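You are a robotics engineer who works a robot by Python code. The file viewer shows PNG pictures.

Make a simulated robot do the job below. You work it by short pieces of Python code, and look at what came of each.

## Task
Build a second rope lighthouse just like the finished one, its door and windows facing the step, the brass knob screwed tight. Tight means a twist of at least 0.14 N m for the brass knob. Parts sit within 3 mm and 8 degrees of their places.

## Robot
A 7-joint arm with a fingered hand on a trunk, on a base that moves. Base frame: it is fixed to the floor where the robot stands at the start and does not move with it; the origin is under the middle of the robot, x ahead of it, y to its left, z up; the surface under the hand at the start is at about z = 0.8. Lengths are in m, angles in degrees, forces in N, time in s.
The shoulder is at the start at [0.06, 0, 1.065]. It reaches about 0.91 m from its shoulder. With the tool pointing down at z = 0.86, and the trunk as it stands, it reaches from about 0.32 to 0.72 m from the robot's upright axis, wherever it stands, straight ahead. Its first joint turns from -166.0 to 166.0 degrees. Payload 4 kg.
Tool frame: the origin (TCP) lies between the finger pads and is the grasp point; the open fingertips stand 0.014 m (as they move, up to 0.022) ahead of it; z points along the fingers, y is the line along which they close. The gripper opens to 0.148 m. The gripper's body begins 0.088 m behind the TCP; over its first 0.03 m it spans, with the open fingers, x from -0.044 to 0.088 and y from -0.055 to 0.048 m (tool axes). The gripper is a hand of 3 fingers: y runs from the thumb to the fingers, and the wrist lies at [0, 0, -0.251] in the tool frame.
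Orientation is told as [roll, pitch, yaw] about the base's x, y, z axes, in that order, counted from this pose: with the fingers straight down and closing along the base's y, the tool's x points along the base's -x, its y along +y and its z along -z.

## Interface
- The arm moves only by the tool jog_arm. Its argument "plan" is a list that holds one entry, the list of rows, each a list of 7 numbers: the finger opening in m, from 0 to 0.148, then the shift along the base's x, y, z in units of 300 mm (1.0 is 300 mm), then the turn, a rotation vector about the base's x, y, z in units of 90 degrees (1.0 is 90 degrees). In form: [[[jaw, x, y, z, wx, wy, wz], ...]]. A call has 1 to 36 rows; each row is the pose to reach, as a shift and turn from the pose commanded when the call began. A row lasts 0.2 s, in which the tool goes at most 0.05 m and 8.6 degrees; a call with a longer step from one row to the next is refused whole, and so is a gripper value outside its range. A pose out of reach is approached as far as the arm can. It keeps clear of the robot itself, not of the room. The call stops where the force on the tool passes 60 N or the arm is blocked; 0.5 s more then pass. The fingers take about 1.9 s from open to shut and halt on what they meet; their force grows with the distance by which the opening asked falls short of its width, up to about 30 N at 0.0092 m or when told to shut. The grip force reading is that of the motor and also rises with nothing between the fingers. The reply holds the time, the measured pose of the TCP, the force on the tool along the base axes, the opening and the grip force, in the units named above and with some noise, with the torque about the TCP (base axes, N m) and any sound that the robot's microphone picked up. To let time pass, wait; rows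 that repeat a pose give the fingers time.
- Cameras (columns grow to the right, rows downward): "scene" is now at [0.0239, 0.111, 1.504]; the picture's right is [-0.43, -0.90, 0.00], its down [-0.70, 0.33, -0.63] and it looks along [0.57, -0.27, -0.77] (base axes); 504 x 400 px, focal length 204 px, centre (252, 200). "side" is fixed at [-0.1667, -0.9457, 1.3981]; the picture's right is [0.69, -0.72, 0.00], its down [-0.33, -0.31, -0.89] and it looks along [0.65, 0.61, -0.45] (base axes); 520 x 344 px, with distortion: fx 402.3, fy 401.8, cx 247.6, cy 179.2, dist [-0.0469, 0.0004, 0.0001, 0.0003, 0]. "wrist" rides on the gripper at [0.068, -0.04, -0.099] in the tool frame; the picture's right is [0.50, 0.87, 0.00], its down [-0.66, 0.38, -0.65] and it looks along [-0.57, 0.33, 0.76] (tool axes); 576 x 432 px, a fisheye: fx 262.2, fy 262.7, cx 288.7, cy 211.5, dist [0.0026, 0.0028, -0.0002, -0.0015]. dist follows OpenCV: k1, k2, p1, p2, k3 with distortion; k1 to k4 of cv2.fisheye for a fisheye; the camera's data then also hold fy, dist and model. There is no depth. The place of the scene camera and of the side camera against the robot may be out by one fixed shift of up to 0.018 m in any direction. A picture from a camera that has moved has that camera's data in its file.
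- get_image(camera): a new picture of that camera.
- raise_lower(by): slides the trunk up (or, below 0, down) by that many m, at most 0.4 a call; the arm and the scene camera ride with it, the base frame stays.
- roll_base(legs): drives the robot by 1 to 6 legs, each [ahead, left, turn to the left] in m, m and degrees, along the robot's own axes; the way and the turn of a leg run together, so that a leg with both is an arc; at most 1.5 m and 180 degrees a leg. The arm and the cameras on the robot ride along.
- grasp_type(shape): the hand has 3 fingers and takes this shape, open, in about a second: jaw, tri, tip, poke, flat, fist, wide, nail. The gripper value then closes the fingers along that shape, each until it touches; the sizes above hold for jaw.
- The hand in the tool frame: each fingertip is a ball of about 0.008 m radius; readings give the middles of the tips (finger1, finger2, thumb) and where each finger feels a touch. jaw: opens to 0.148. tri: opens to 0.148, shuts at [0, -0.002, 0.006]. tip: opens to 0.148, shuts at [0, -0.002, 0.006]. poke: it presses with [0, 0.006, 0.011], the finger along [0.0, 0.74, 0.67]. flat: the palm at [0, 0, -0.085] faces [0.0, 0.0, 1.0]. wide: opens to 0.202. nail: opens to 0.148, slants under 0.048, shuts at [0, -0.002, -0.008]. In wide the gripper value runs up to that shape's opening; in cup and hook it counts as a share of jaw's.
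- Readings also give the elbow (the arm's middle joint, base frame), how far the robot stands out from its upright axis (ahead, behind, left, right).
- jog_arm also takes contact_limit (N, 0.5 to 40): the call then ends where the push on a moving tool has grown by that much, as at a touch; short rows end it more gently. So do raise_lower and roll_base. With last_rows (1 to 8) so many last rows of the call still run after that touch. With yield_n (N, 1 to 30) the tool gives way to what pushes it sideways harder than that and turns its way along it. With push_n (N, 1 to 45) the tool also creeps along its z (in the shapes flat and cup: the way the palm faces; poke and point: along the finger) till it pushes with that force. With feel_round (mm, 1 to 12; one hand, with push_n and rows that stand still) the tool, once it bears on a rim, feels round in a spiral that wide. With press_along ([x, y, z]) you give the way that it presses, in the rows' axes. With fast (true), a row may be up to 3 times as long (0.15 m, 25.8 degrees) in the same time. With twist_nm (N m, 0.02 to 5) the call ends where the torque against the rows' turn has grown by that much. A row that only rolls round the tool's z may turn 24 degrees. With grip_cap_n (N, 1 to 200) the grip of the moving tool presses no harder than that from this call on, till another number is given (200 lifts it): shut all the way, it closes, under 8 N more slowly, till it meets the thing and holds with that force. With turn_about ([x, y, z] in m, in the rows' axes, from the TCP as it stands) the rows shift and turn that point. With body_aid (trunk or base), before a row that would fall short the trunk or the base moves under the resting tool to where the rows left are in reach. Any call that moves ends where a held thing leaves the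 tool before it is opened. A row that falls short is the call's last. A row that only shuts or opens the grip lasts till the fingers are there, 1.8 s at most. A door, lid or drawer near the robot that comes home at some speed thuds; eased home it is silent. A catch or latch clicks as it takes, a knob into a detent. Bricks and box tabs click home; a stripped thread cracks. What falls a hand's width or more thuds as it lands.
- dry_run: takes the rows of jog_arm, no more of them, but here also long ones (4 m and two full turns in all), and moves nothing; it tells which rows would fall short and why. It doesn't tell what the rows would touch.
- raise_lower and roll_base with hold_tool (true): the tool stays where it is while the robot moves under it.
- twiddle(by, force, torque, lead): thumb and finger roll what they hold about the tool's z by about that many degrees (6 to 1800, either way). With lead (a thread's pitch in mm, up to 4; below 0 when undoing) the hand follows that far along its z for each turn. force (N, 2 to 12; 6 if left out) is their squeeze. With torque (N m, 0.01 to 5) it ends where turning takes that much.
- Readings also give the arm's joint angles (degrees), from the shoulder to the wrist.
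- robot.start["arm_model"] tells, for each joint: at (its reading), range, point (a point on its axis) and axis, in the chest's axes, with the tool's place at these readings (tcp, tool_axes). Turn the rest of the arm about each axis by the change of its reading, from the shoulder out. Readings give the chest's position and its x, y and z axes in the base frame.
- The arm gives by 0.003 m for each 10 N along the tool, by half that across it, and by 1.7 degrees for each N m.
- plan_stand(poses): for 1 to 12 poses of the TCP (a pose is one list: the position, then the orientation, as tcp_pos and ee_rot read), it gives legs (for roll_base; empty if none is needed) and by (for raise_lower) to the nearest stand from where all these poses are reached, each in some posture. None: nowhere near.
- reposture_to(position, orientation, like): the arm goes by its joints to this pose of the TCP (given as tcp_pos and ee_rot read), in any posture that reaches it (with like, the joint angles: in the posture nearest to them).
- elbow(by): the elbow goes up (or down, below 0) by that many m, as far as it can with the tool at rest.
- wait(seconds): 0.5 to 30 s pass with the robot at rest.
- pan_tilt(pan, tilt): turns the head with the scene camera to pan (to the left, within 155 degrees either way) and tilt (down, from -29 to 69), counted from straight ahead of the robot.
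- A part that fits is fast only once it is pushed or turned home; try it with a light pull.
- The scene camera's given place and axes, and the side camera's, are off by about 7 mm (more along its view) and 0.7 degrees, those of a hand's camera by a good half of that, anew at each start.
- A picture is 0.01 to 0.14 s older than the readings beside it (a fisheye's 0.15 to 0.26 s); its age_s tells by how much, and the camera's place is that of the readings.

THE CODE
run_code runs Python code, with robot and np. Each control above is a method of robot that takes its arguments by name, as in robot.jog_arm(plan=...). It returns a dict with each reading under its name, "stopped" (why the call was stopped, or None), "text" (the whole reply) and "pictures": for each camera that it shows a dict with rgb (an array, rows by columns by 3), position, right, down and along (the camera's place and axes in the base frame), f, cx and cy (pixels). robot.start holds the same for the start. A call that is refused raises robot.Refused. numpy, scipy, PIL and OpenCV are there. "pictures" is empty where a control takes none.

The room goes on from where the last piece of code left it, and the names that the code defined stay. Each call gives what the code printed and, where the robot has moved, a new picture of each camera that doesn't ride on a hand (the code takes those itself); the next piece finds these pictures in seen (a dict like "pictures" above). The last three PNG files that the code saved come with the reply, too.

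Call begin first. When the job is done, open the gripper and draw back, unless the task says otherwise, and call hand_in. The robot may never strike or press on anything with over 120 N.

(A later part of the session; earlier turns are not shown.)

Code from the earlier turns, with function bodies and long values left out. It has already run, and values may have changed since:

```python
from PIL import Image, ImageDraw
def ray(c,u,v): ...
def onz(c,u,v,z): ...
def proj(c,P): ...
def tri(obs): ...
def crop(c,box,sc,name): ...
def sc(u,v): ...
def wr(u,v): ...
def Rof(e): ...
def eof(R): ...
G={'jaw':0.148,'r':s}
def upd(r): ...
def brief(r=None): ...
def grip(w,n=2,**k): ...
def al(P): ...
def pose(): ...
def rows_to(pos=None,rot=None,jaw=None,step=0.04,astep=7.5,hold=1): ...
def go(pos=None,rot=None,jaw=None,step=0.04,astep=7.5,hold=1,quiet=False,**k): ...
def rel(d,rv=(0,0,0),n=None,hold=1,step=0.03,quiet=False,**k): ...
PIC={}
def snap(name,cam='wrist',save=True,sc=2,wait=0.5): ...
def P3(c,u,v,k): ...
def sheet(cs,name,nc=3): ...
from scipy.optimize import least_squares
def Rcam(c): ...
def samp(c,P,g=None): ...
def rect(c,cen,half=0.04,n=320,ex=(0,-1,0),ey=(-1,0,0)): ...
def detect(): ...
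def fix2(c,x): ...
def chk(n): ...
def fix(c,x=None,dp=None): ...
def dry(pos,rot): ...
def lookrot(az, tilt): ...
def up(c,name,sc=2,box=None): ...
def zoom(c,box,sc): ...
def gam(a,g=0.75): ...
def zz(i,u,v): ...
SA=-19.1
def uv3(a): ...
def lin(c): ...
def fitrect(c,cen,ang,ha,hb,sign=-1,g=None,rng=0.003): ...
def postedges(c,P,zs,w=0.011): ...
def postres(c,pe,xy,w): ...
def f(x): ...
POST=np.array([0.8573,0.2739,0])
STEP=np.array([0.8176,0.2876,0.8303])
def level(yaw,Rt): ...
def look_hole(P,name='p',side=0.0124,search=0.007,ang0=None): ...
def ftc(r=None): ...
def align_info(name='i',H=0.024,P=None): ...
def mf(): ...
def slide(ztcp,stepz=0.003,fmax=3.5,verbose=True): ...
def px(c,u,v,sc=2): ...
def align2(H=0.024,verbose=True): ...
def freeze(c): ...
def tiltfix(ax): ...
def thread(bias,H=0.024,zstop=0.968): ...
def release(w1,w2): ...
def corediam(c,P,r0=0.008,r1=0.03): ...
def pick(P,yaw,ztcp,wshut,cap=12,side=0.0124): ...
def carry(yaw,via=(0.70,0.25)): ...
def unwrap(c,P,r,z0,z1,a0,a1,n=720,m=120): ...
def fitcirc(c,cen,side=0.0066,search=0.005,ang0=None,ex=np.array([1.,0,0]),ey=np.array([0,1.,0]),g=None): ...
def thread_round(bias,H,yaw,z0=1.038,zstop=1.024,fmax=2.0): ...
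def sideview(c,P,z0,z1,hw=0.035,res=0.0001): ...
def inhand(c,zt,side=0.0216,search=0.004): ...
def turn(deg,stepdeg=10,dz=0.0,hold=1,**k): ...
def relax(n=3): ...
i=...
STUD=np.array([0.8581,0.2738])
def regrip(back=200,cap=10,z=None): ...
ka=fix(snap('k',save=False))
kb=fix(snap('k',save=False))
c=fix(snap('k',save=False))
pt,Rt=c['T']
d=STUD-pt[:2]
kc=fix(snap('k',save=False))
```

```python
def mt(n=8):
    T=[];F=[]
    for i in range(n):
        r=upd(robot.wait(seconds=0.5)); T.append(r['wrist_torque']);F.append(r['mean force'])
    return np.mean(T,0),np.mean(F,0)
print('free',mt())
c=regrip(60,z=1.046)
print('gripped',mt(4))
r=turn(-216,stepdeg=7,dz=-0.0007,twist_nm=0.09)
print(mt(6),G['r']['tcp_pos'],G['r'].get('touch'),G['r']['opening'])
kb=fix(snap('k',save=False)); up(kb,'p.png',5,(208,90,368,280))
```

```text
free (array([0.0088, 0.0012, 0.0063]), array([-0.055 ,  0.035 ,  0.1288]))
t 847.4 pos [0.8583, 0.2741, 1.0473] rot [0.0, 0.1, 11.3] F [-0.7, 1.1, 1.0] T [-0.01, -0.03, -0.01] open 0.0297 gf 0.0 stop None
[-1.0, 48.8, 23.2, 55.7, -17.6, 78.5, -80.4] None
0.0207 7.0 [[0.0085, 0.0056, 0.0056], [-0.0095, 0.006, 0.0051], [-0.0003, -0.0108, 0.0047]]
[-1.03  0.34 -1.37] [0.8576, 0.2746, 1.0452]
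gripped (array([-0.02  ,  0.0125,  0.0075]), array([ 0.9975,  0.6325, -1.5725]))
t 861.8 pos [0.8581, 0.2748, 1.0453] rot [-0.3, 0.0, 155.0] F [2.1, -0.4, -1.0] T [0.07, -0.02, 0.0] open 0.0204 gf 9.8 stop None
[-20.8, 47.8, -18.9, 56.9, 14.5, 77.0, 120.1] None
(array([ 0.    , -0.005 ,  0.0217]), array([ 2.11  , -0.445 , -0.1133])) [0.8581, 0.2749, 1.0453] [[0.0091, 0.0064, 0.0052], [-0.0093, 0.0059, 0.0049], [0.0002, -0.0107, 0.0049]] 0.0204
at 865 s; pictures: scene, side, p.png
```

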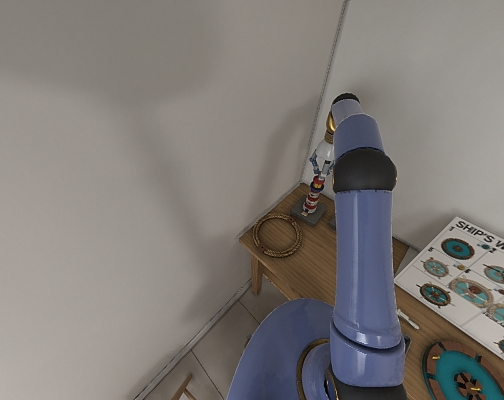

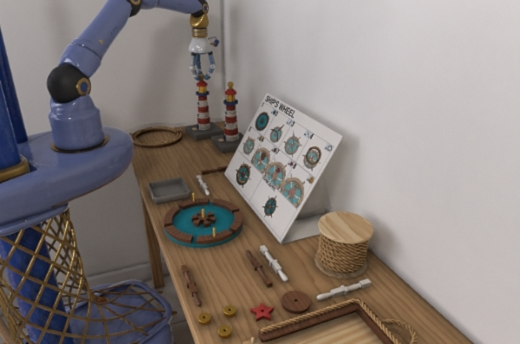

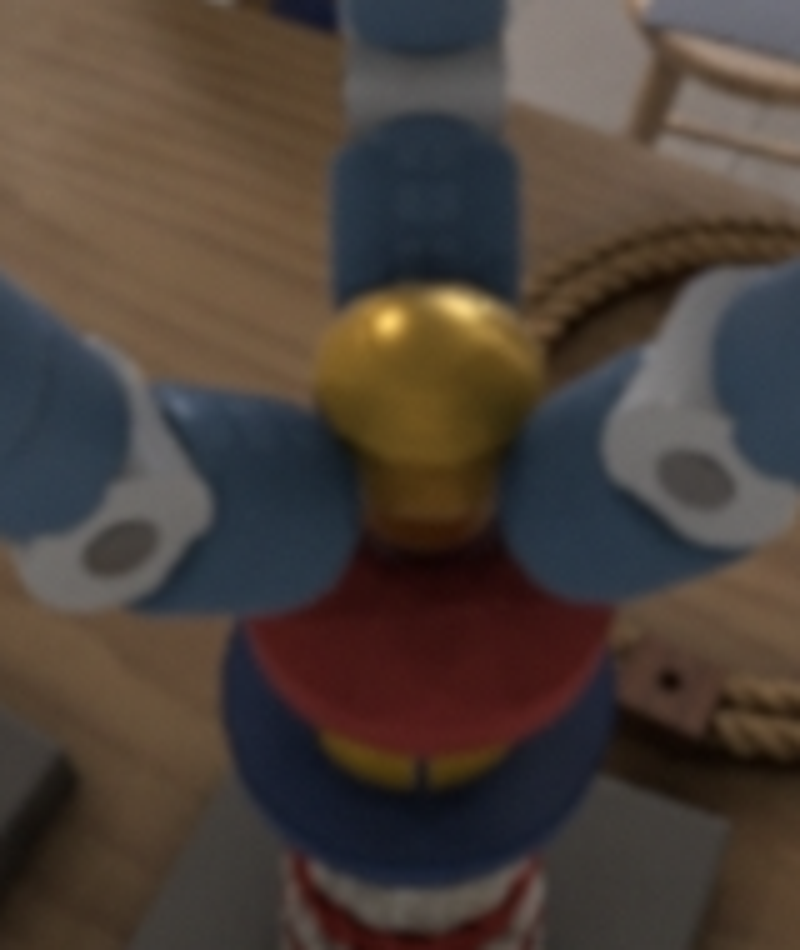

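```python
STUD=np.array([0.8584,0.2741])
zz_=1.0452
for k in range(2):
    y=G['r']['ee_rot'][2]; back=(11-y)%360
    c=regrip(back,z=zz_)
    r=turn(-216,stepdeg=7,dz=-0.0007,twist_nm=0.09)
    T,F=mt(5); print('==',T,F,G['r']['tcp_pos'],G['r'].get('touch'),G['r']['opening'])
    zz_-=0.0007
    if r['stopped'] or T[2]>0.05: break
kb=fix(snap('k',save=False)); up(kb,'p.png',5,(208,90,368,280))
```

```text
t 871.0 pos [0.8574, 0.2746, 1.0444] rot [-0.2, 0.0, 11.2] F [0.8, 0.0, 0.4] T [0.0, 0.0, 0.01] open 0.0317 gf 0.1 stop None
[-1.6, 48.6, 22.1, 56.3, -17.0, 77.8, -80.3] None
0.02 9.9 [[0.0094, 0.0059, 0.0048], [-0.009, 0.0053, 0.0053], [0.0001, -0.011, 0.0053]]
[-0.38 -0.04  0.17] [0.8585, 0.274, 1.0445]
t 883.2 pos [0.8567, 0.2727, 1.0435] rot [-0.1, -0.1, 155.0] F [-1.3, 0.8, 0.5] T [-0.03, 0.01, 0.01] open 0.022 gf 9.9 stop None
[-21.2, 48.2, -19.7, 56.6, 15.0, 77.2, 119.9] None
== [-0.008  0.     0.024] [-0.56  -0.384  0.036] [0.8569, 0.2726, 1.0435] [[0.01, 0.0061, 0.0053], [-0.0097, 0.0046, 0.0051], [-0.0003, -0.0108, 0.0049]] 0.022
t 891.3 pos [0.857, 0.2722, 1.0446] rot [0.0, 0.1, 10.8] F [0.4, -0.5, 0.1] T [0.0, 0.02, 0.02] open 0.0305 gf 0.1 stop None
[-1.8, 48.6, 21.5, 56.2, -16.4, 77.8, -80.4] None
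0.0204 10.0 [[0.0105, 0.0053, 0.0063], [-0.0086, 0.0056, 0.0051], [-0.0003, -0.0104, 0.0056]]
[1.38 0.95 0.02] [0.8579, 0.2735, 1.0452]
t 904.2 pos [0.8582, 0.2732, 1.0452] rot [-0.2, -0.1, 154.8] F [-0.4, -2.3, 0.7] T [-0.01, 0.02, 0.03] open 0.0202 gf 6.9 stop None
[-20.4, 48.2, -18.2, 56.1, 14.0, 77.5, 120.6] None
== [-0.012 -0.014  0.036] [-1.226 -1.338  0.168] [0.8582, 0.273, 1.0453] [[0.0089, 0.0047, 0.0061], [-0.0096, 0.0045, 0.0048], [0.0003, -0.0105, 0.0052]] 0.0204
at 907 s; pictures: scene, side, p.png
```

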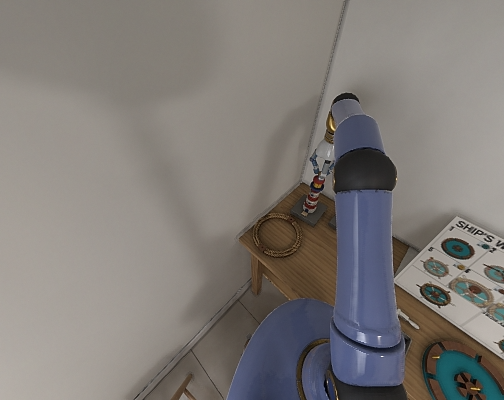

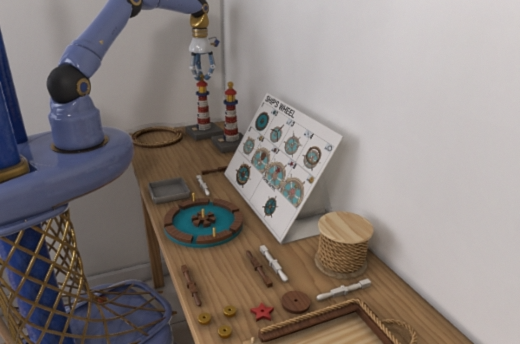

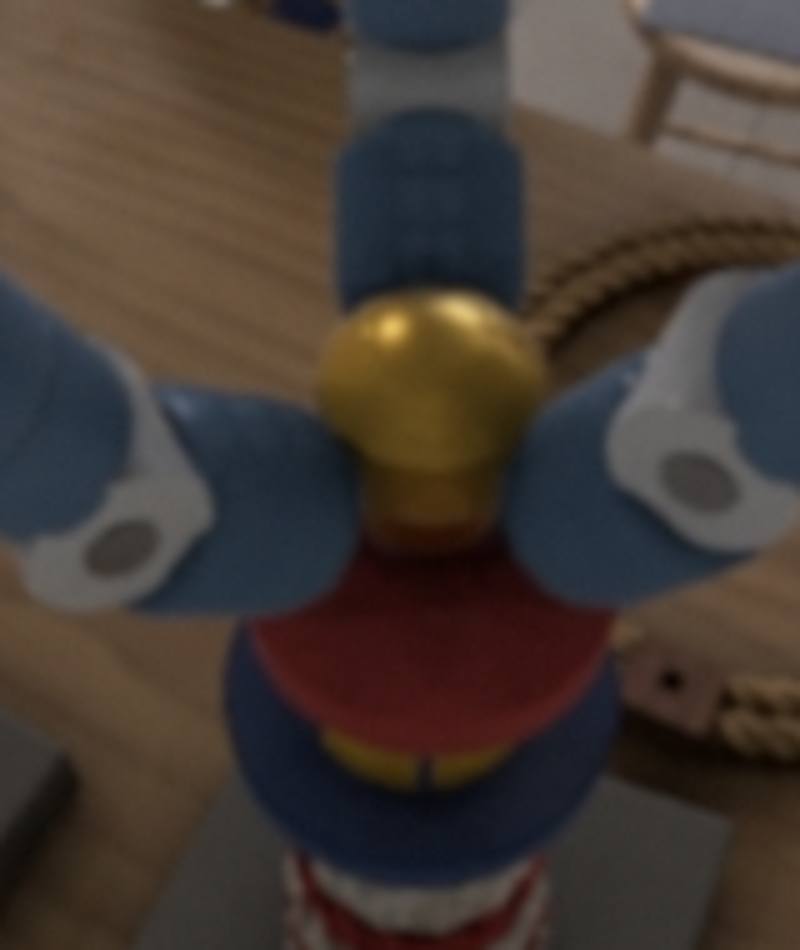

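```python
def front(z=1.0465):
    grip(0.034,n=2)
    y=G['r']['ee_rot'][2]; b=(-49-y+90)%360-90
    turn(b,stepdeg=15)
    c=fix(snap('k',save=False)); pt,Rt=c['T']; d=STUD-pt[:2]
    rel([d[0],d[1],z-pt[2]],level(-49,Rt),quiet=True)
    c0=snap('k',save=False); c=fix(c0); dp=STEP-fitrect(c,STEP,SA,0.0082,0.0117)[0]
    return fix(c0,dp=dp)
kd=front()
Image.fromarray(np.hstack([sideview(x,np.r_[STUD,0],0.98,1.065,hw=0.025) for x in (ka,kc,kd)])).save('s1.png')
```

```text
t 912.0 pos [0.8584, 0.2754, 1.0432] rot [0.0, -0.1, -48.8] F [1.1, -0.8, 0.4] T [0.0, 0.01, 0.0] open 0.0341 gf 0.2 stop None
[-6.6, 47.7, 11.5, 56.0, -8.7, 77.0, -24.3] None
at 913 s; pictures: scene, side, s1.png
```

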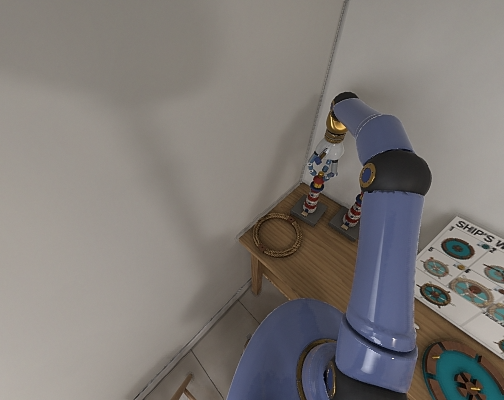

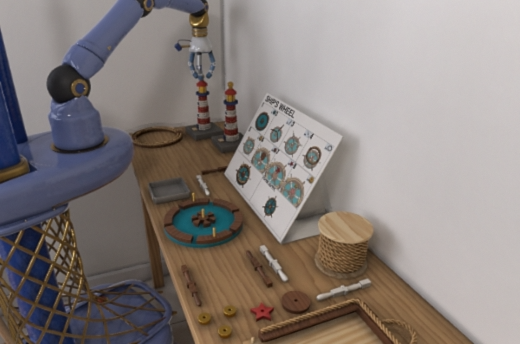

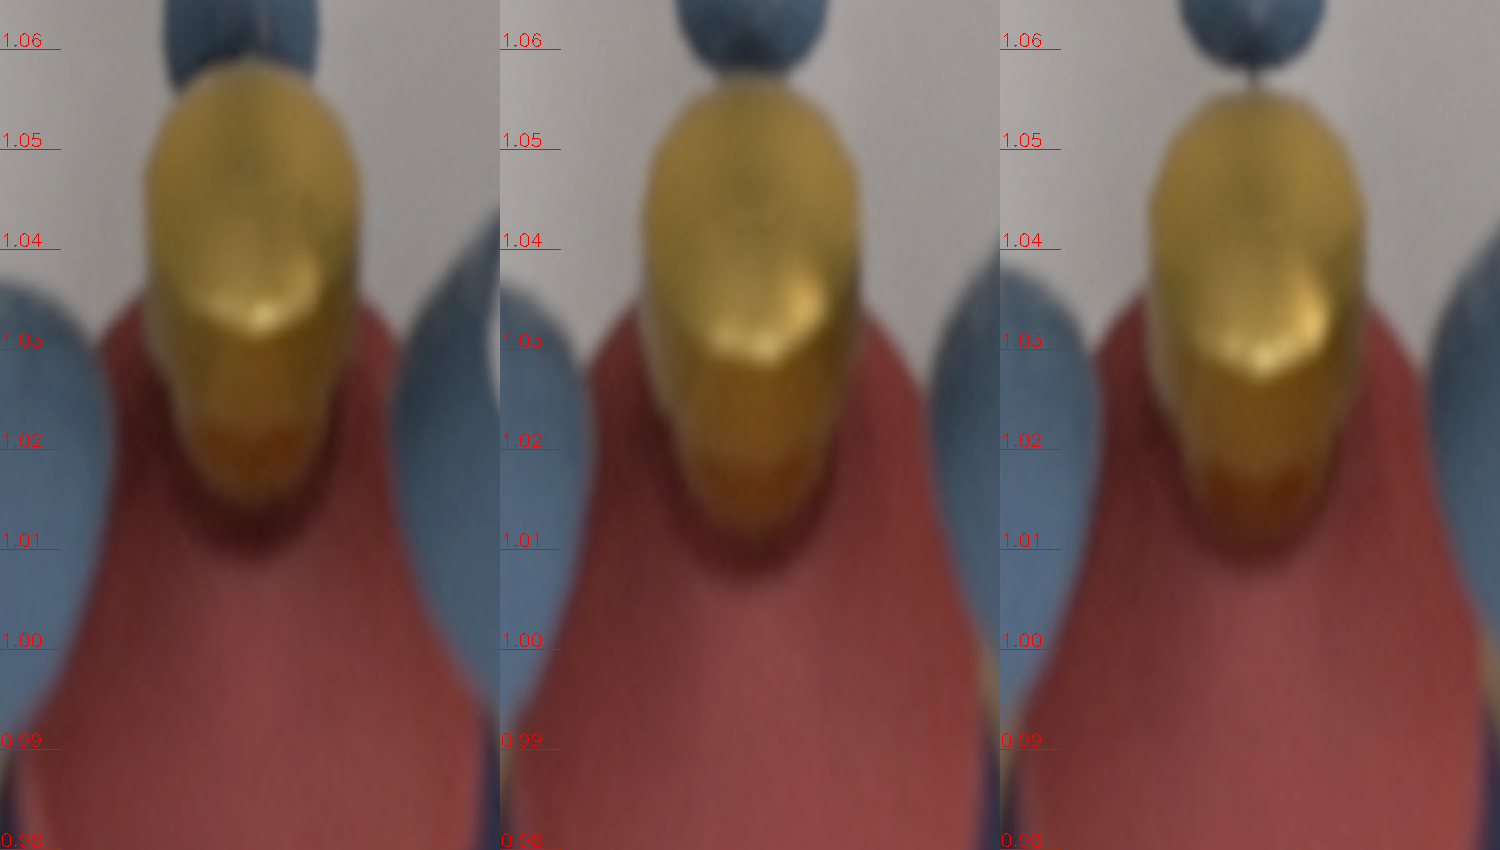

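```python
STUD=np.array([0.8581,0.2738])
c=regrip(60,cap=16,z=1.0442)
r=turn(-200,stepdeg=6,dz=-0.0004,twist_nm=0.09)
T,F=mt(8); print('==',T,F,G['r']['tcp_pos'],G['r'].get('touch'),G['r']['opening'],G['r']['grasp_force'])
kb=fix(snap('k',save=False)); up(kb,'p.png',5,(208,90,368,280))
```

```text
t 915.5 pos [0.8579, 0.2745, 1.0463] rot [0.1, 0.2, 11.2] F [-0.2, -0.3, -0.2] T [0.0, 0.03, 0.02] open 0.0292 gf 0.1 stop None
[-1.2, 48.7, 22.7, 55.9, -17.1, 78.3, -80.4] None
0.0192 10.9 [[0.0095, 0.0063, 0.0058], [-0.0104, 0.0057, 0.005], [-0.0002, -0.0096, 0.0049]]
[-0.98 -0.21 -0.47] [0.858, 0.2723, 1.0448]
t 929.6 pos [0.8574, 0.2728, 1.0443] rot [-0.3, -0.3, 170.8] F [1.3, 2.2, -0.2] T [0.06, -0.05, 0.02] open 0.0192 gf 15.6 stop None
[-19.2, 47.9, -16.1, 56.2, 12.6, 77.4, 105.1] None
== [ 0.0638 -0.0187 -0.005 ] [ 1.445   1.765  -0.2175] [0.8573, 0.273, 1.0443] [[0.0102, 0.0048, 0.0045], [-0.0089, 0.0059, 0.0055], [-0.0003, -0.0098, 0.0054]] 0.0193 16.9
at 934 s; pictures: scene, side, p.png
```

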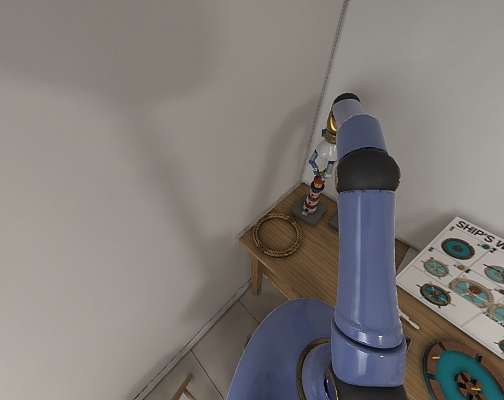

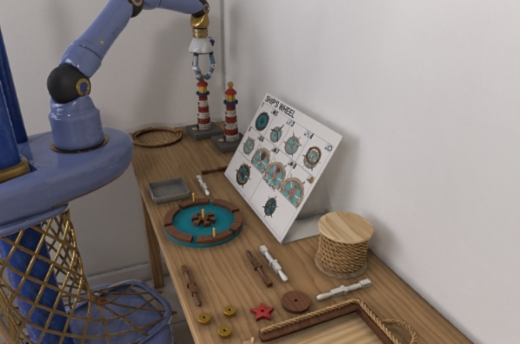

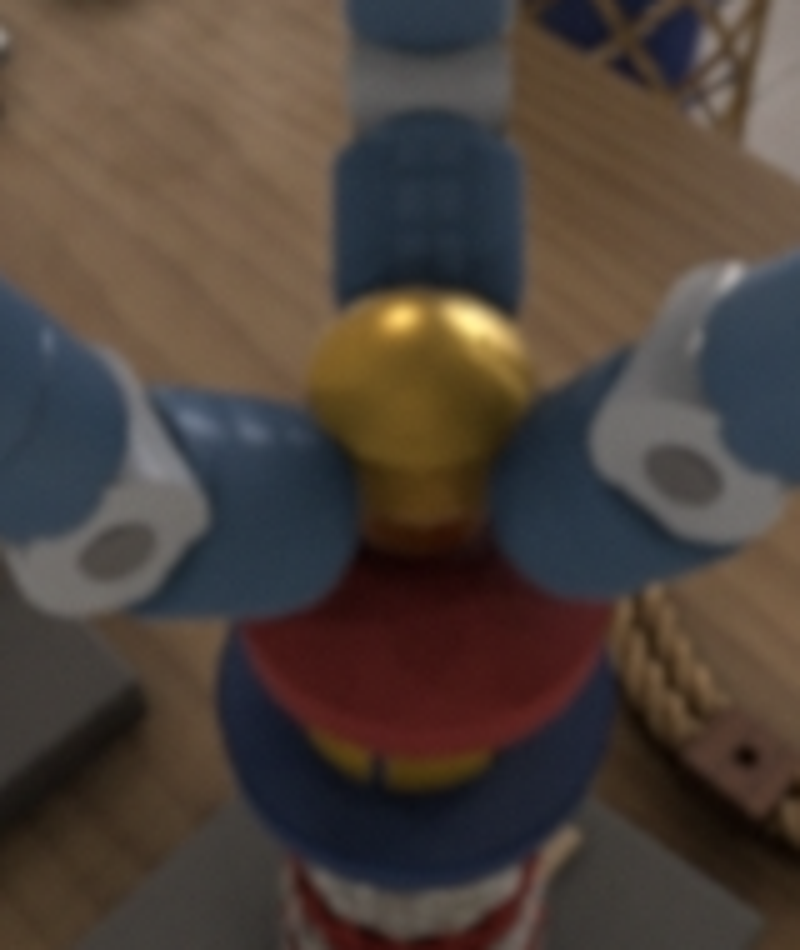

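```python
zz_=1.0438
for k in range(2):
    y=G['r']['ee_rot'][2]; back=(11-y)%360
    c=regrip(back,cap=16,z=zz_)
    r=turn(-200,stepdeg=6,dz=-0.0004,twist_nm=0.09)
    T,F=mt(6); print('==',T,F,G['r']['tcp_pos'],G['r'].get('touch'),G['r']['opening'])
    zz_-=0.0004
    if r['stopped'] or T[2]>0.05: break
kb=fix(snap('k',save=False)); up(kb,'p.png',5,(208,90,368,280))
```

```text
t 939.4 pos [0.8567, 0.2728, 1.0431] rot [-0.2, -0.4, 11.3] F [-0.7, -0.6, -0.1] T [-0.01, 0.02, -0.02] open 0.0296 gf 0.2 stop None
[-1.4, 48.1, 21.8, 57.2, -16.8, 77.1, -80.7] None
0.0202 11.5 [[0.0094, 0.0055, 0.0052], [-0.0098, 0.0059, 0.0048], [0.0002, -0.0101, 0.0045]]
[-1.38 -0.12 -0.43] [0.8584, 0.2729, 1.0442]
t 950.9 pos [0.8583, 0.273, 1.0437] rot [0.0, 0.1, -110.1] F [0.2, -0.2, 0.5] T [0.04, -0.02, 0.08] open 0.0205 gf 15.5 stop stopped in row 22: the torque grew by the amount asked; the commanded pose is now the measured one
[-12.6, 47.5, -1.6, 55.7, 1.4, 76.7, 31.8] None
== [-0.0083  0.005   0.03  ] [-0.1917  0.1117  0.37  ] [0.8583, 0.273, 1.0437] [[0.0102, 0.0061, 0.0046], [-0.0097, 0.0051, 0.0047], [-0.0003, -0.0102, 0.0053]] 0.021
at 954 s; pictures: scene, side, p.png
```

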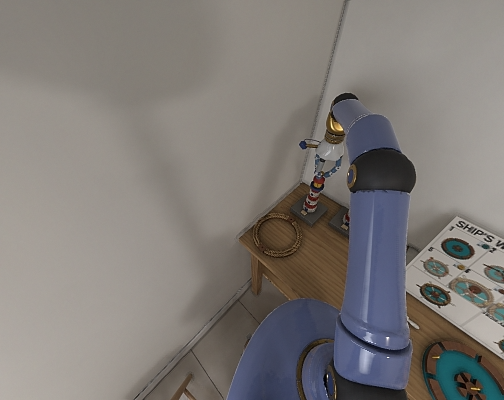

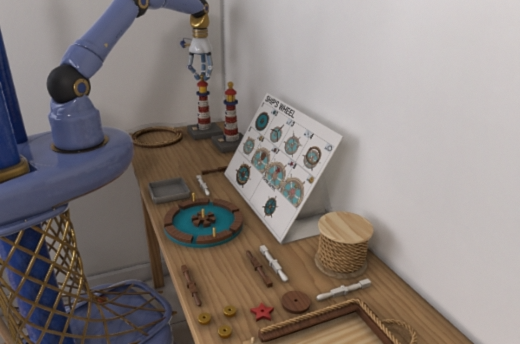

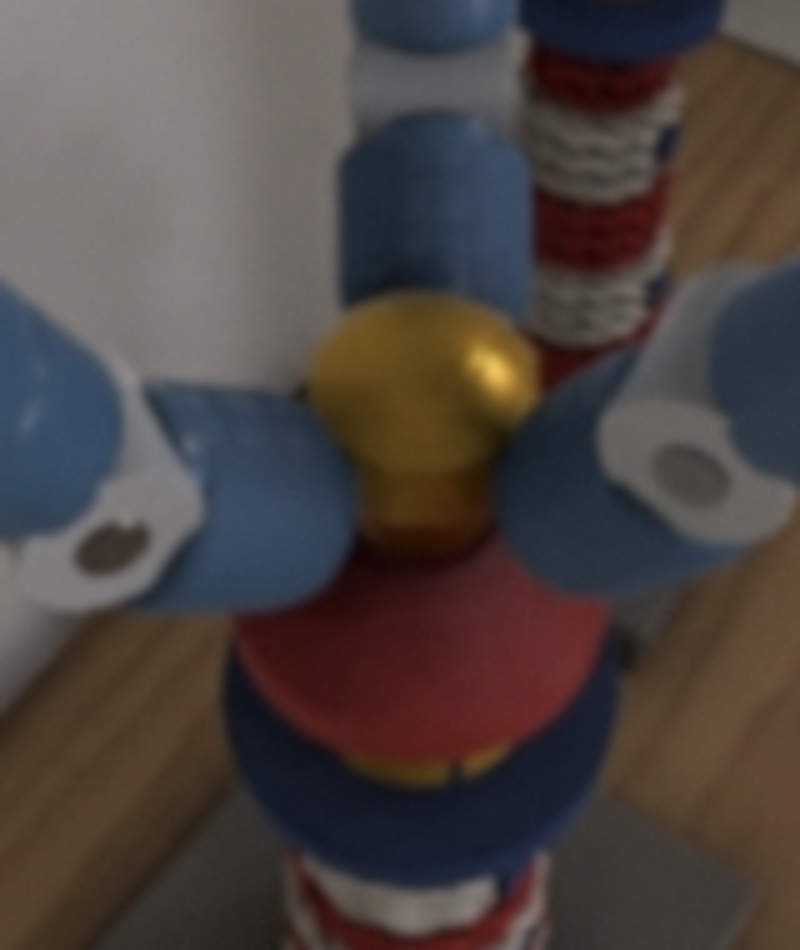

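```python
r=grip(0.0,n=3,grip_cap_n=26); print(r['opening'],r['grasp_force'],r.get('touch'))
print(relax(),mt(6))
r=turn(-70,stepdeg=2,twist_nm=0.17); print(r['text'])
for i in range(6):
    r=upd(robot.wait(seconds=0.5)); print(r['wrist_torque'],r['mean force'],r['ee_rot'],r['grasp_force'],r.get('heard'))
kb=fix(snap('k',save=False)); up(kb,'p.png',5,(208,90,368,280))
```

```text
0.0211 17.8 [[0.0103, 0.0047, 0.0047], [-0.009, 0.0052, 0.005], [-0.0003, -0.0102, 0.0048]]
[-0.16 -0.45  0.66] (array([ 0.0133, -0.01  , -0.0067]), array([-0.1667, -0.0517,  0.6583]))
t 968.4 pos [0.8611, 0.2752, 1.0432] rot [0.1, -0.1, -179.9] F [0.3, 0.1, -0.2] T [-0.01, 0.03, 0.13] open 0.021 gf 26.5 stop None
[-19.0, 48.4, -15.1, 55.4, 11.4, 77.5, 96.7] None
clock: 968.4
tcp_pos: [0.8611, 0.2752, 1.0432]
ee_rot: [0.1, -0.1, -179.9]
contact_force: [0.3, 0.1, -0.2]
wrist_torque: [-0.01, 0.03, 0.13]
opening: 0.021
grasp_force: 26.5
shape: tip
fingertips: [[0.013, 0.0082, 0.0039], [-0.0144, 0.0076, 0.0049], [-0.0002, -0.0147, 0.0039]]
touch: [[0.0091, 0.0062, 0.0047], [-0.0098, 0.0052, 0.0054], [-0.0008, -0.01, 0.0047]]
joint angles: [-19.0, 48.4, -15.1, 55.4, 11.4, 77.5, 96.7]
elbow: [0.5403, 0.2269, 1.3305]
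joints allow a turn about the tool's z of: [80.0, -290.0]
trunk travel left (down, up): [-0.567, 0.023]
robot x, y, heading: [0.2197, 0.147, 0.4]
stands out: [0.739, 0.339, 0.342, 0.3]
chest position: [0.2166, 0.1459, 1.1317]
chest axes: [[1.0, 0.0078, -0.0001], [-0.0078, 1.0, -0.0001], [0.0001, 0.0001, 1.0]]
head pan, tilt: [20.0, 50.1]
[-0.02, 0.03, 0.1] [-0.58, -0.75, 0.74] [0.1, 0.0, -180.0] 25.9 None
[0.01, 0.02, 0.12] [0.07, -0.11, 1.12] [0.1, 0.0, 180.0] 26.4 None
[0.02, 0.01, 0.08] [0.22, -0.39, 0.65] [0.1, 0.0, 180.0] 26.1 None
[-0.01, 0.03, 0.03] [0.03, -0.43, 1.09] [0.1, 0.0, 179.9] 20.6 None
[-0.04, 0.03, 0.01] [-0.01, -0.18, 0.87] [0.1, 0.0, 179.9] 18.1 None
[-0.06, 0.0, -0.01] [-0.41, 0.13, 1.2] [0.1, 0.0, 179.9] 18.4 None
at 972 s; pictures: scene, side, p.png
```

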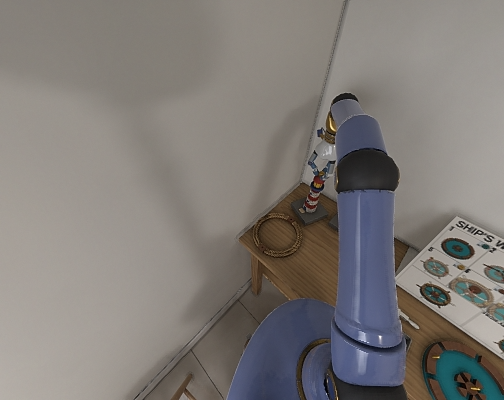

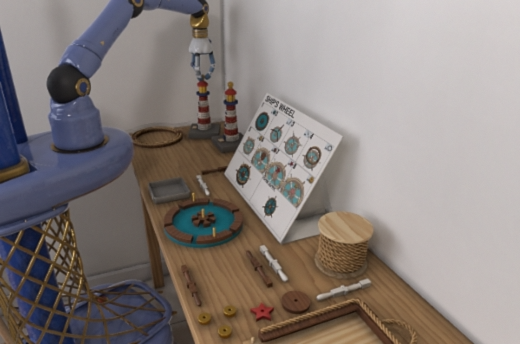

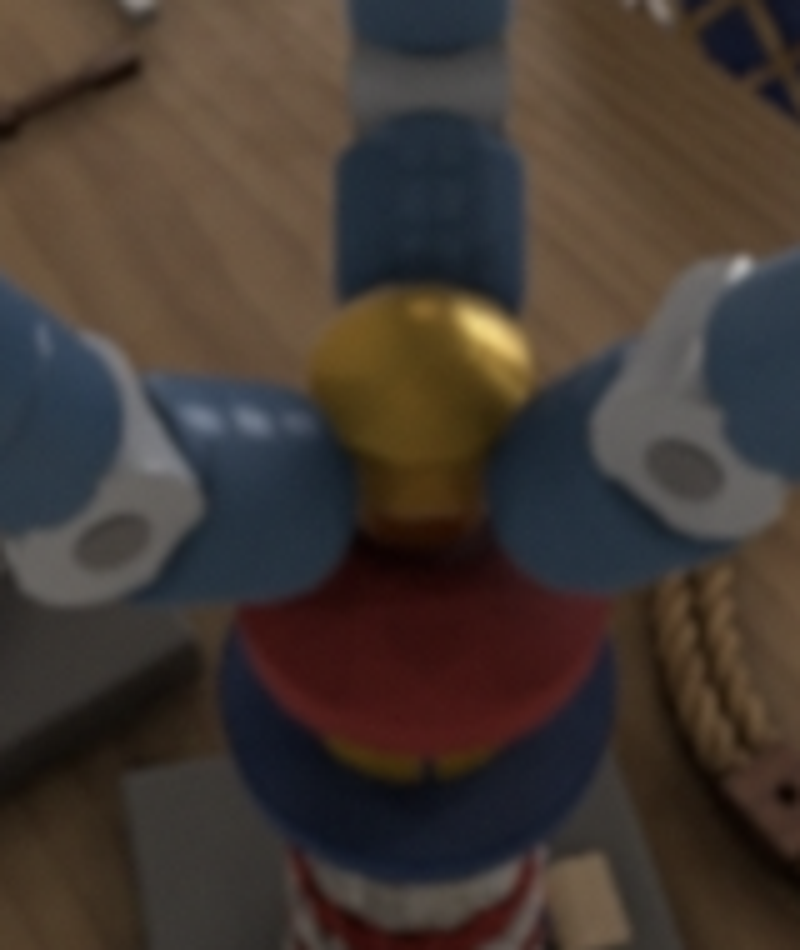

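```python
grip(0.04,n=2)
rel([0,0,0.04],step=0.01,quiet=True)
turn(110,stepdeg=15)
c=fix(snap('sl',save=False)); up(c,'p.png')
Image.fromarray(gam(rect(c,[0.8573,0.2739,0.828],0.12,720))).save('s1.png')
```

```text
t 976.9 pos [0.8595, 0.2734, 1.0831] rot [0.2, -0.1, -70.2] F [-0.2, 1.3, -0.3] T [0.03, 0.04, -0.02] open 0.0401 gf 0.1 stop None
[-9.9, 46.7, 4.6, 50.2, -3.4, 83.0, -5.9] None
at 977 s; pictures: scene, side, p.png, s1.png
```

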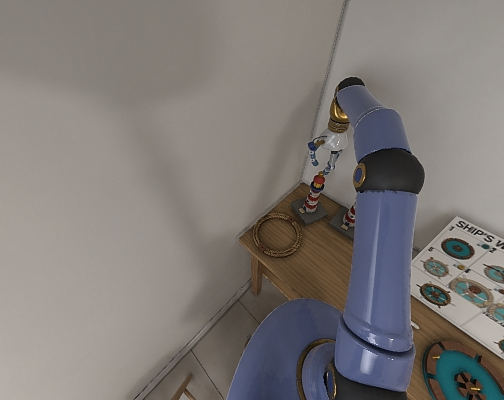

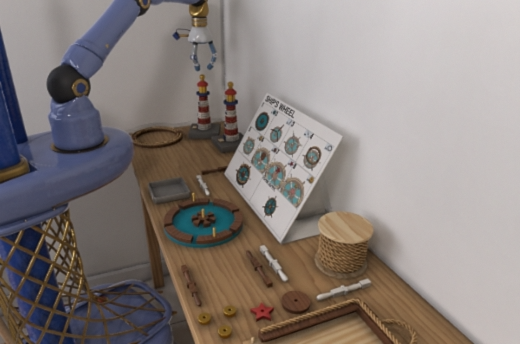

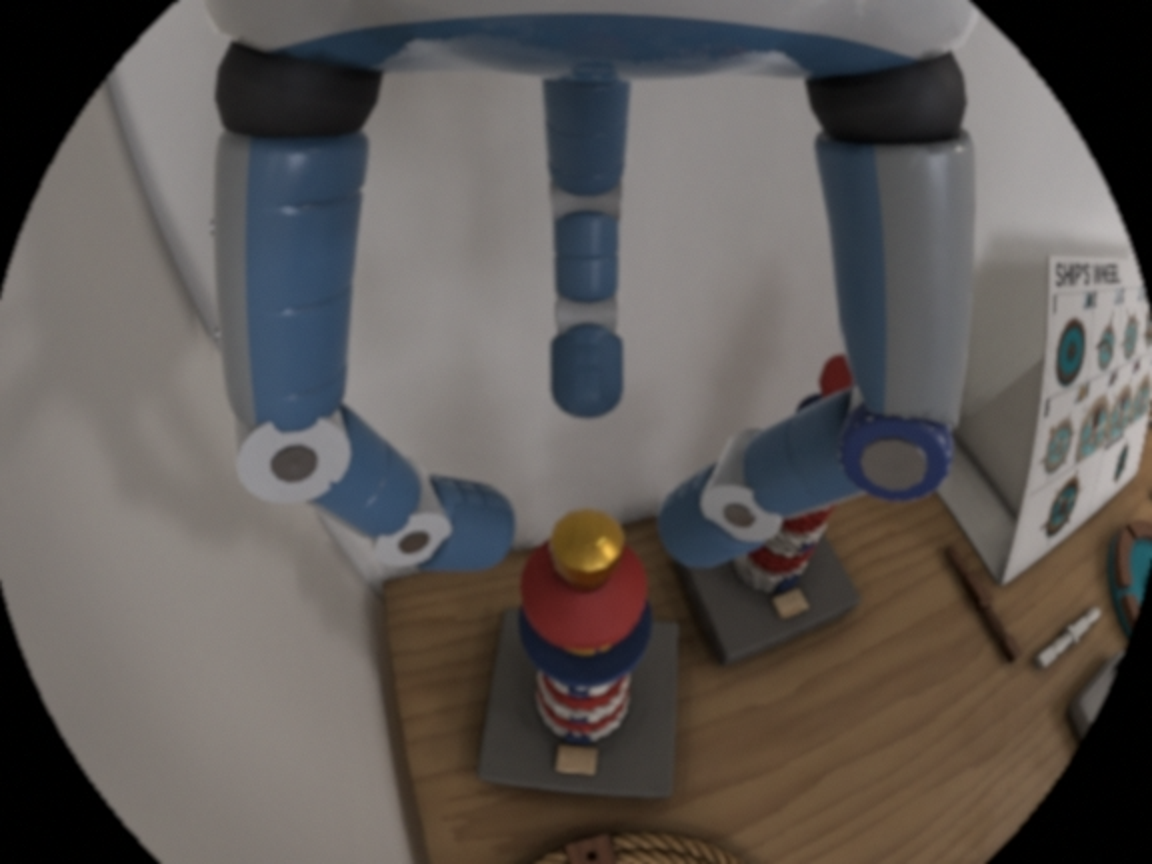

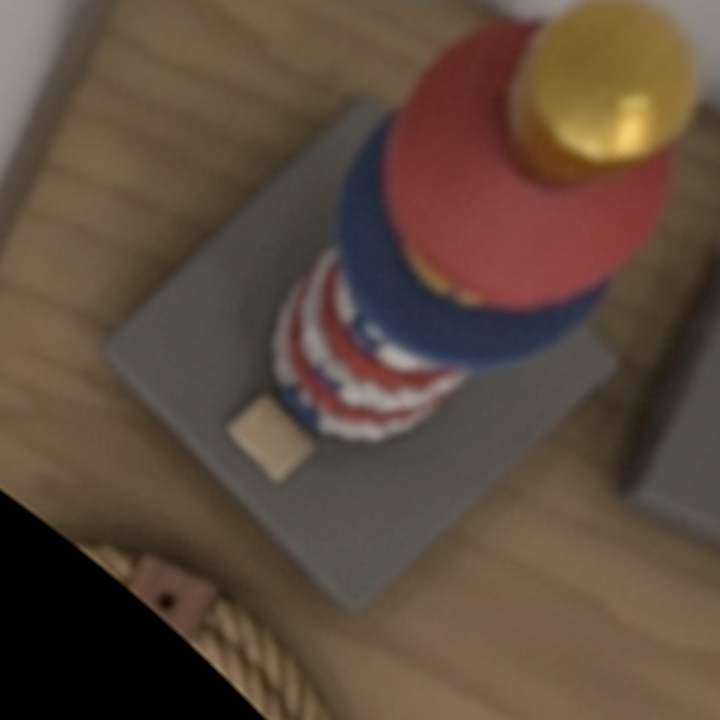

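```python
def slabpose(c,sa0,cen0):
    # fit the slab's outline near the step side and the step itself
    best=None
    g=lin(c)
    def stepfit(sa): return fitrect(c,np.r_[cen0[:2],0.8303]-0.042*uv3(sa),sa,0.0082,0.0117,rng=0.004)[0]
    I=c['rgb'].astype(float); gg=(I[...,0]-I[...,2])/(I.sum(-1)+10)*300
    p=np.array([cen0[0],cen0[1],sa0,0.061])
    for it in range(4):
        pts=[]; w=np.linspace(-0.005,0.005,51)
        for k,us in ((2,np.linspace(-0.05,0.05,11)),(1,np.linspace(0.0,0.05,6)),(3,np.linspace(-0.05,0.0,6))):
            n=uv3(p[2]+90*k); t=uv3(p[2]+90*k+90)
            for u in us:
                b=np.array([p[0],p[1],0.828])+n*p[3]+t*u
                pr=samp(c,b+n*w[:,None],gg); d=np.maximum(np.gradient(pr),0); d=np.maximum(d-0.4*d.max(),0)+1e-9
                q=b+n*(d@w)/d.sum(); pts.append((k,q[0],q[1]))
        pts=np.array(pts)
        def f(q):
            a=np.radians(q[2]+90*pts[:,0]); return ((pts[:,1]-q[0])*np.cos(a)+(pts[:,2]-q[1])*np.sin(a)-q[3])*1000
        p=least_squares(f,p,loss='soft_l1',f_scale=0.5,x_scale=[1e-3,1e-3,1,1e-3]).x
    st=stepfit(p[2]); cen=st+0.042*uv3(p[2])
    return p,cen
print(slabpose(c,-46.7,[0.859,0.2736])); print('ref',slabpose(fix(PIC['roof']),-19.1,POST))
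def bars(c,cen,z=0.984,r=0.0156):
    a0=np.degrees(np.arctan2(*(c['position'][:2]-cen[:2])[::-1]))%360
    th=np.linspace(a0-55,a0+55,221); P=np.stack([cen[0]+r*np.cos(np.radians(th)),cen[1]+r*np.sin(np.radians(th)),0*th+z],1)
    pr=np.mean([samp(c,P+[0,0,dz],c['rgb'][...,0].astype(float)) for dz in(-0.001,0,0.001)],0)
    from scipy.signal import find_peaks
    i,_=find_peaks(-pr,prominence=12); return th[i].round(1)
print(bars(c,np.array([0.859,0.2736])),bars(fix(PIC['lan']),POST))
STUD=np.array([0.8598,0.2735])
grip(0.062,n=2)
pt,Rt=c['T']; rel([*(STUD-pt[:2]),0],level(-77,Rt),quiet=True)
r=rel([0,0,0.9985-pt[2]],step=0.008,contact_limit=3)
c=fix(snap('k',save=False)); print(c['T'][0]); p,cen=slabpose(c,-46.7,[0.859,0.2736]); print(p,cen,bars(c,cen,0.988)); up(c,'p.png')
```

```text
(array([  0.8585,   0.2749, -46.221 ,   0.0623]), array([0.8597, 0.2735, 0.8303]))
ref (array([  0.8551,   0.2747, -18.9721,   0.0622]), array([0.8572, 0.2737, 0.8303]))
[104.5 155.5] [129.7 191.7]
t 982.8 pos [0.8598, 0.2726, 0.9983] rot [-0.4, 0.0, -76.7] F [-0.2, -0.3, 0.3] T [0.02, 0.0, 0.0] open 0.0613 gf 0.0 stop None
[0.8598 0.2731 0.9975]
[  0.8587   0.275  -46.2289   0.062 ] [0.86   0.2733 0.8303] [ 95.4 155.9]
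at 983 s; pictures: scene, side, p.png
```

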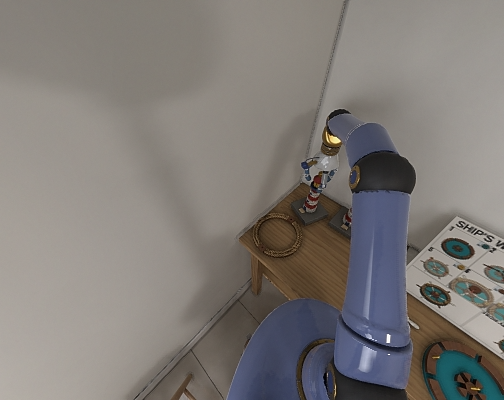

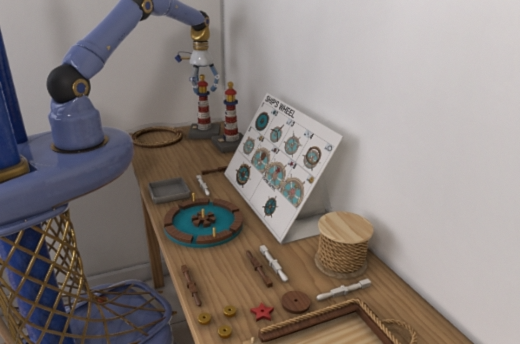

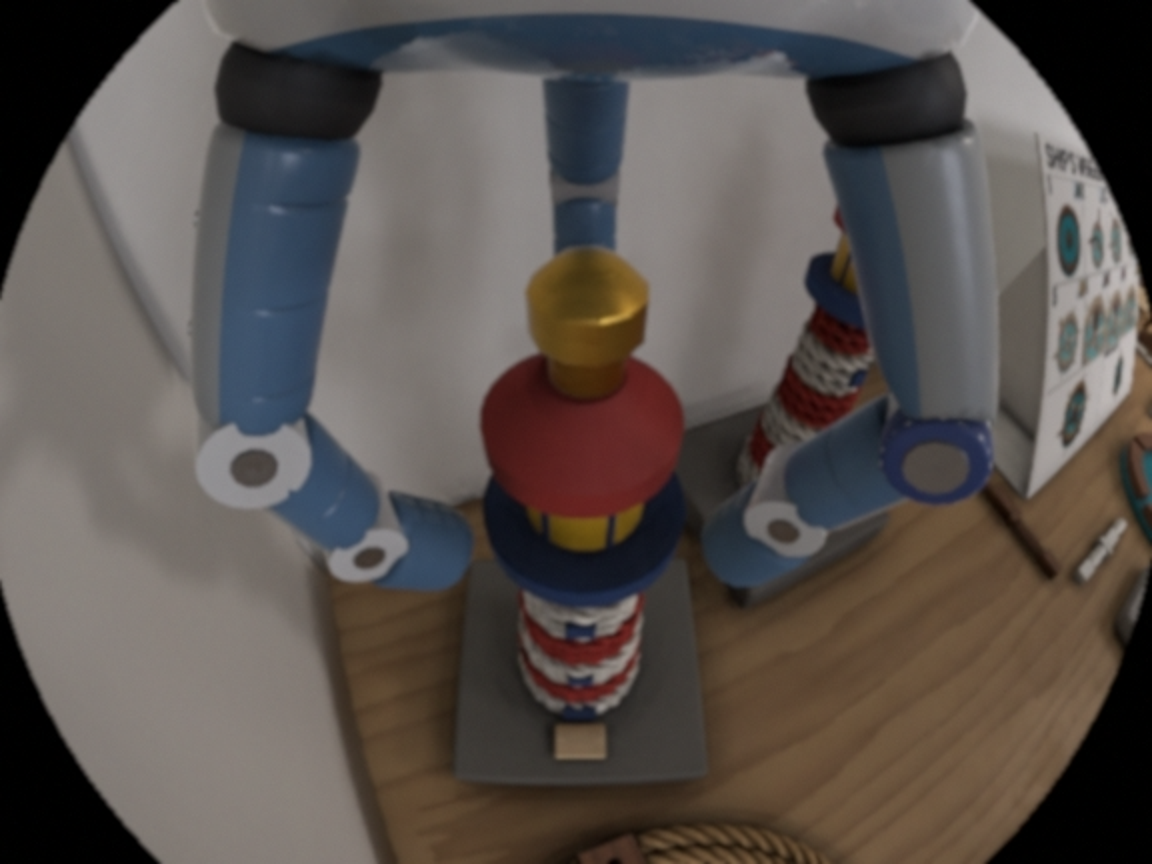

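```python
rel([0.0005,0.0002,0.0008],quiet=True)
r=grip(0.01,n=3,grip_cap_n=14); print(r['opening'],r['grasp_force'],r.get('touch'),r['mean force'])
print(relax())
def state(sa,cen0,z=0.988):
    c=fix(snap('k',save=False)); p,cen=slabpose(c,sa,cen0); b=bars(c,cen,z)
    print('slab %.1f'%p[2],cen[:2],'bars rel. step',b-(p[2]+180),'T',G['r']['wrist_torque'],'F',G['r']['mean force']); return c,p,cen
c,p,cen=state(-46.2,STUD)
r=turn(12,stepdeg=2,twist_nm=0.15)
c,p,cen=state(p[2],cen); up(c,'p.png',4,(188,70,388,330))
```

```text
0.0261 9.8 [[0.0125, 0.0091, 0.0046], [-0.0136, 0.0083, 0.0056], [0.0004, -0.0149, 0.0049]] [-0.33, -0.53, 0.3]
[-1.27 -0.49 -0.11]
slab -47.0 [0.8583 0.2737] bars rel. step [-36.5712  21.9288] T [0.06, -0.12, 0.05] F [0.0, -0.22, -4.15]
t 991.8 pos [0.8586, 0.2722, 0.9982] rot [0.1, 0.1, -65.3] F [0.3, -0.3, -3.4] T [0.07, -0.08, -0.09] open 0.0257 gf 14.4 stop None
[-8.9, 49.1, 5.6, 61.0, -4.4, 70.1, -10.3] None
slab -46.5 [0.8591 0.2734] bars rel. step [26.3677] T [0.0, -0.1, -0.09] F [0.04, -0.36, -3.08]
at 992 s; pictures: scene, side, p.png
```

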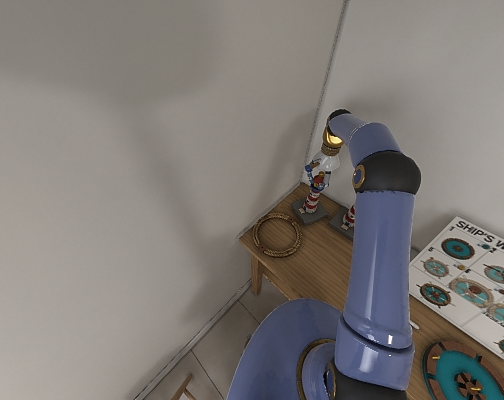

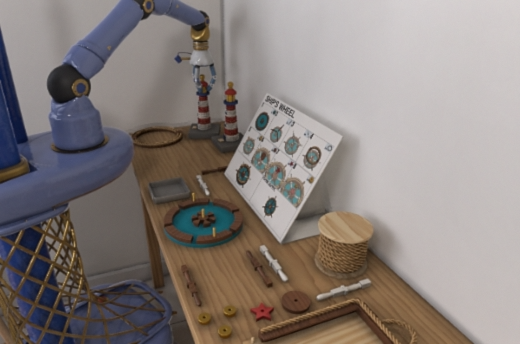

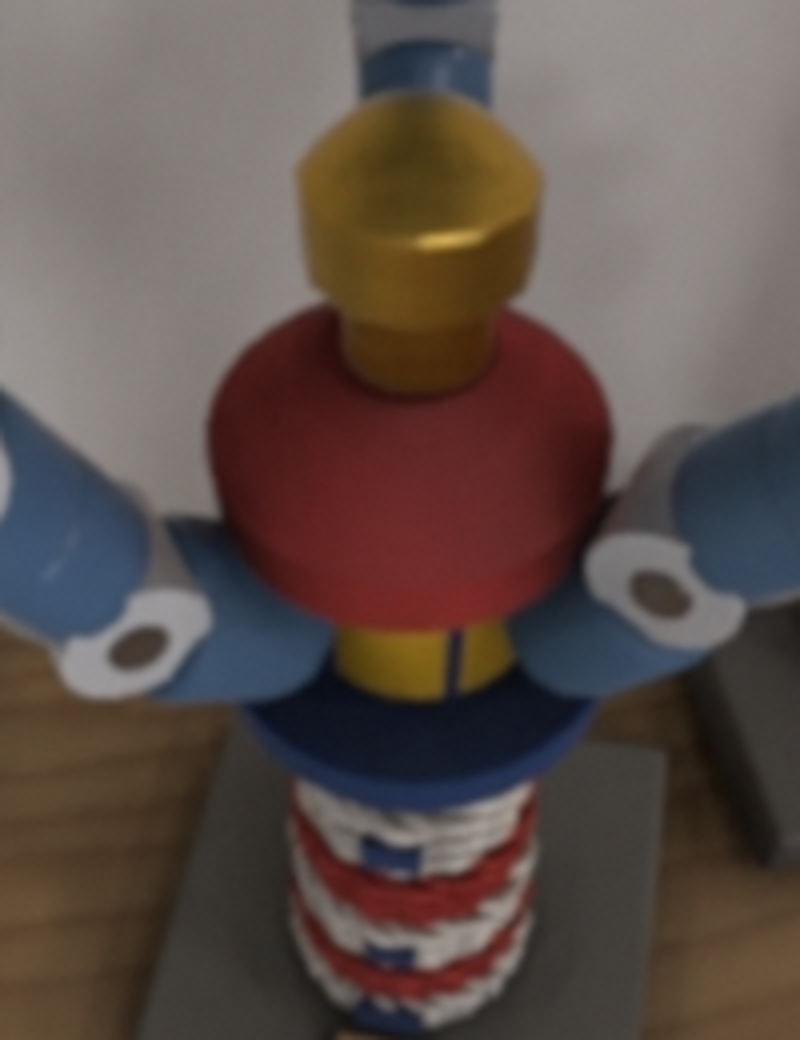

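```python
rel([0,0,-0.001],quiet=True); print(mf())
r=turn(6,stepdeg=1.5,twist_nm=0.12)
c,p,cen=state(p[2],cen)
grip(0.064,n=3)
turn(-17,stepdeg=8)
c,p,cen=state(p[2],cen); up(c,'p.png',4,(188,70,388,330)); print(c['T'][0])
```

```text
[ 0.57 -1.25 -1.78]
t 994.4 pos [0.8596, 0.2744, 0.9973] rot [0.1, 0.0, -59.1] F [1.3, -2.7, -2.5] T [0.03, -0.09, -0.14] open 0.0255 gf 13.5 stop None
[-8.4, 49.2, 6.8, 60.8, -5.5, 70.1, -15.7] None
slab -44.6 [0.86   0.2753] bars rel. step [-28.2472  31.2528] T [-0.02, -0.07, -0.18] F [1.13, -1.76, -2.33]
t 998.3 pos [0.8573, 0.2727, 0.999] rot [-0.1, 0.0, -75.7] F [0.5, 0.4, 0.1] T [-0.04, 0.01, 0.0] open 0.0644 gf 0.2 stop None
[-10.1, 49.2, 3.4, 60.7, -2.7, 70.3, -0.6] None
slab -44.2 [0.8603 0.2737] bars rel. step [-30.6062  30.3938] T [-0.03, -0.01, -0.01] F [0.0, 0.21, 0.0]
[0.8589 0.273  0.9997]
at 999 s; pictures: scene, side, p.png
```

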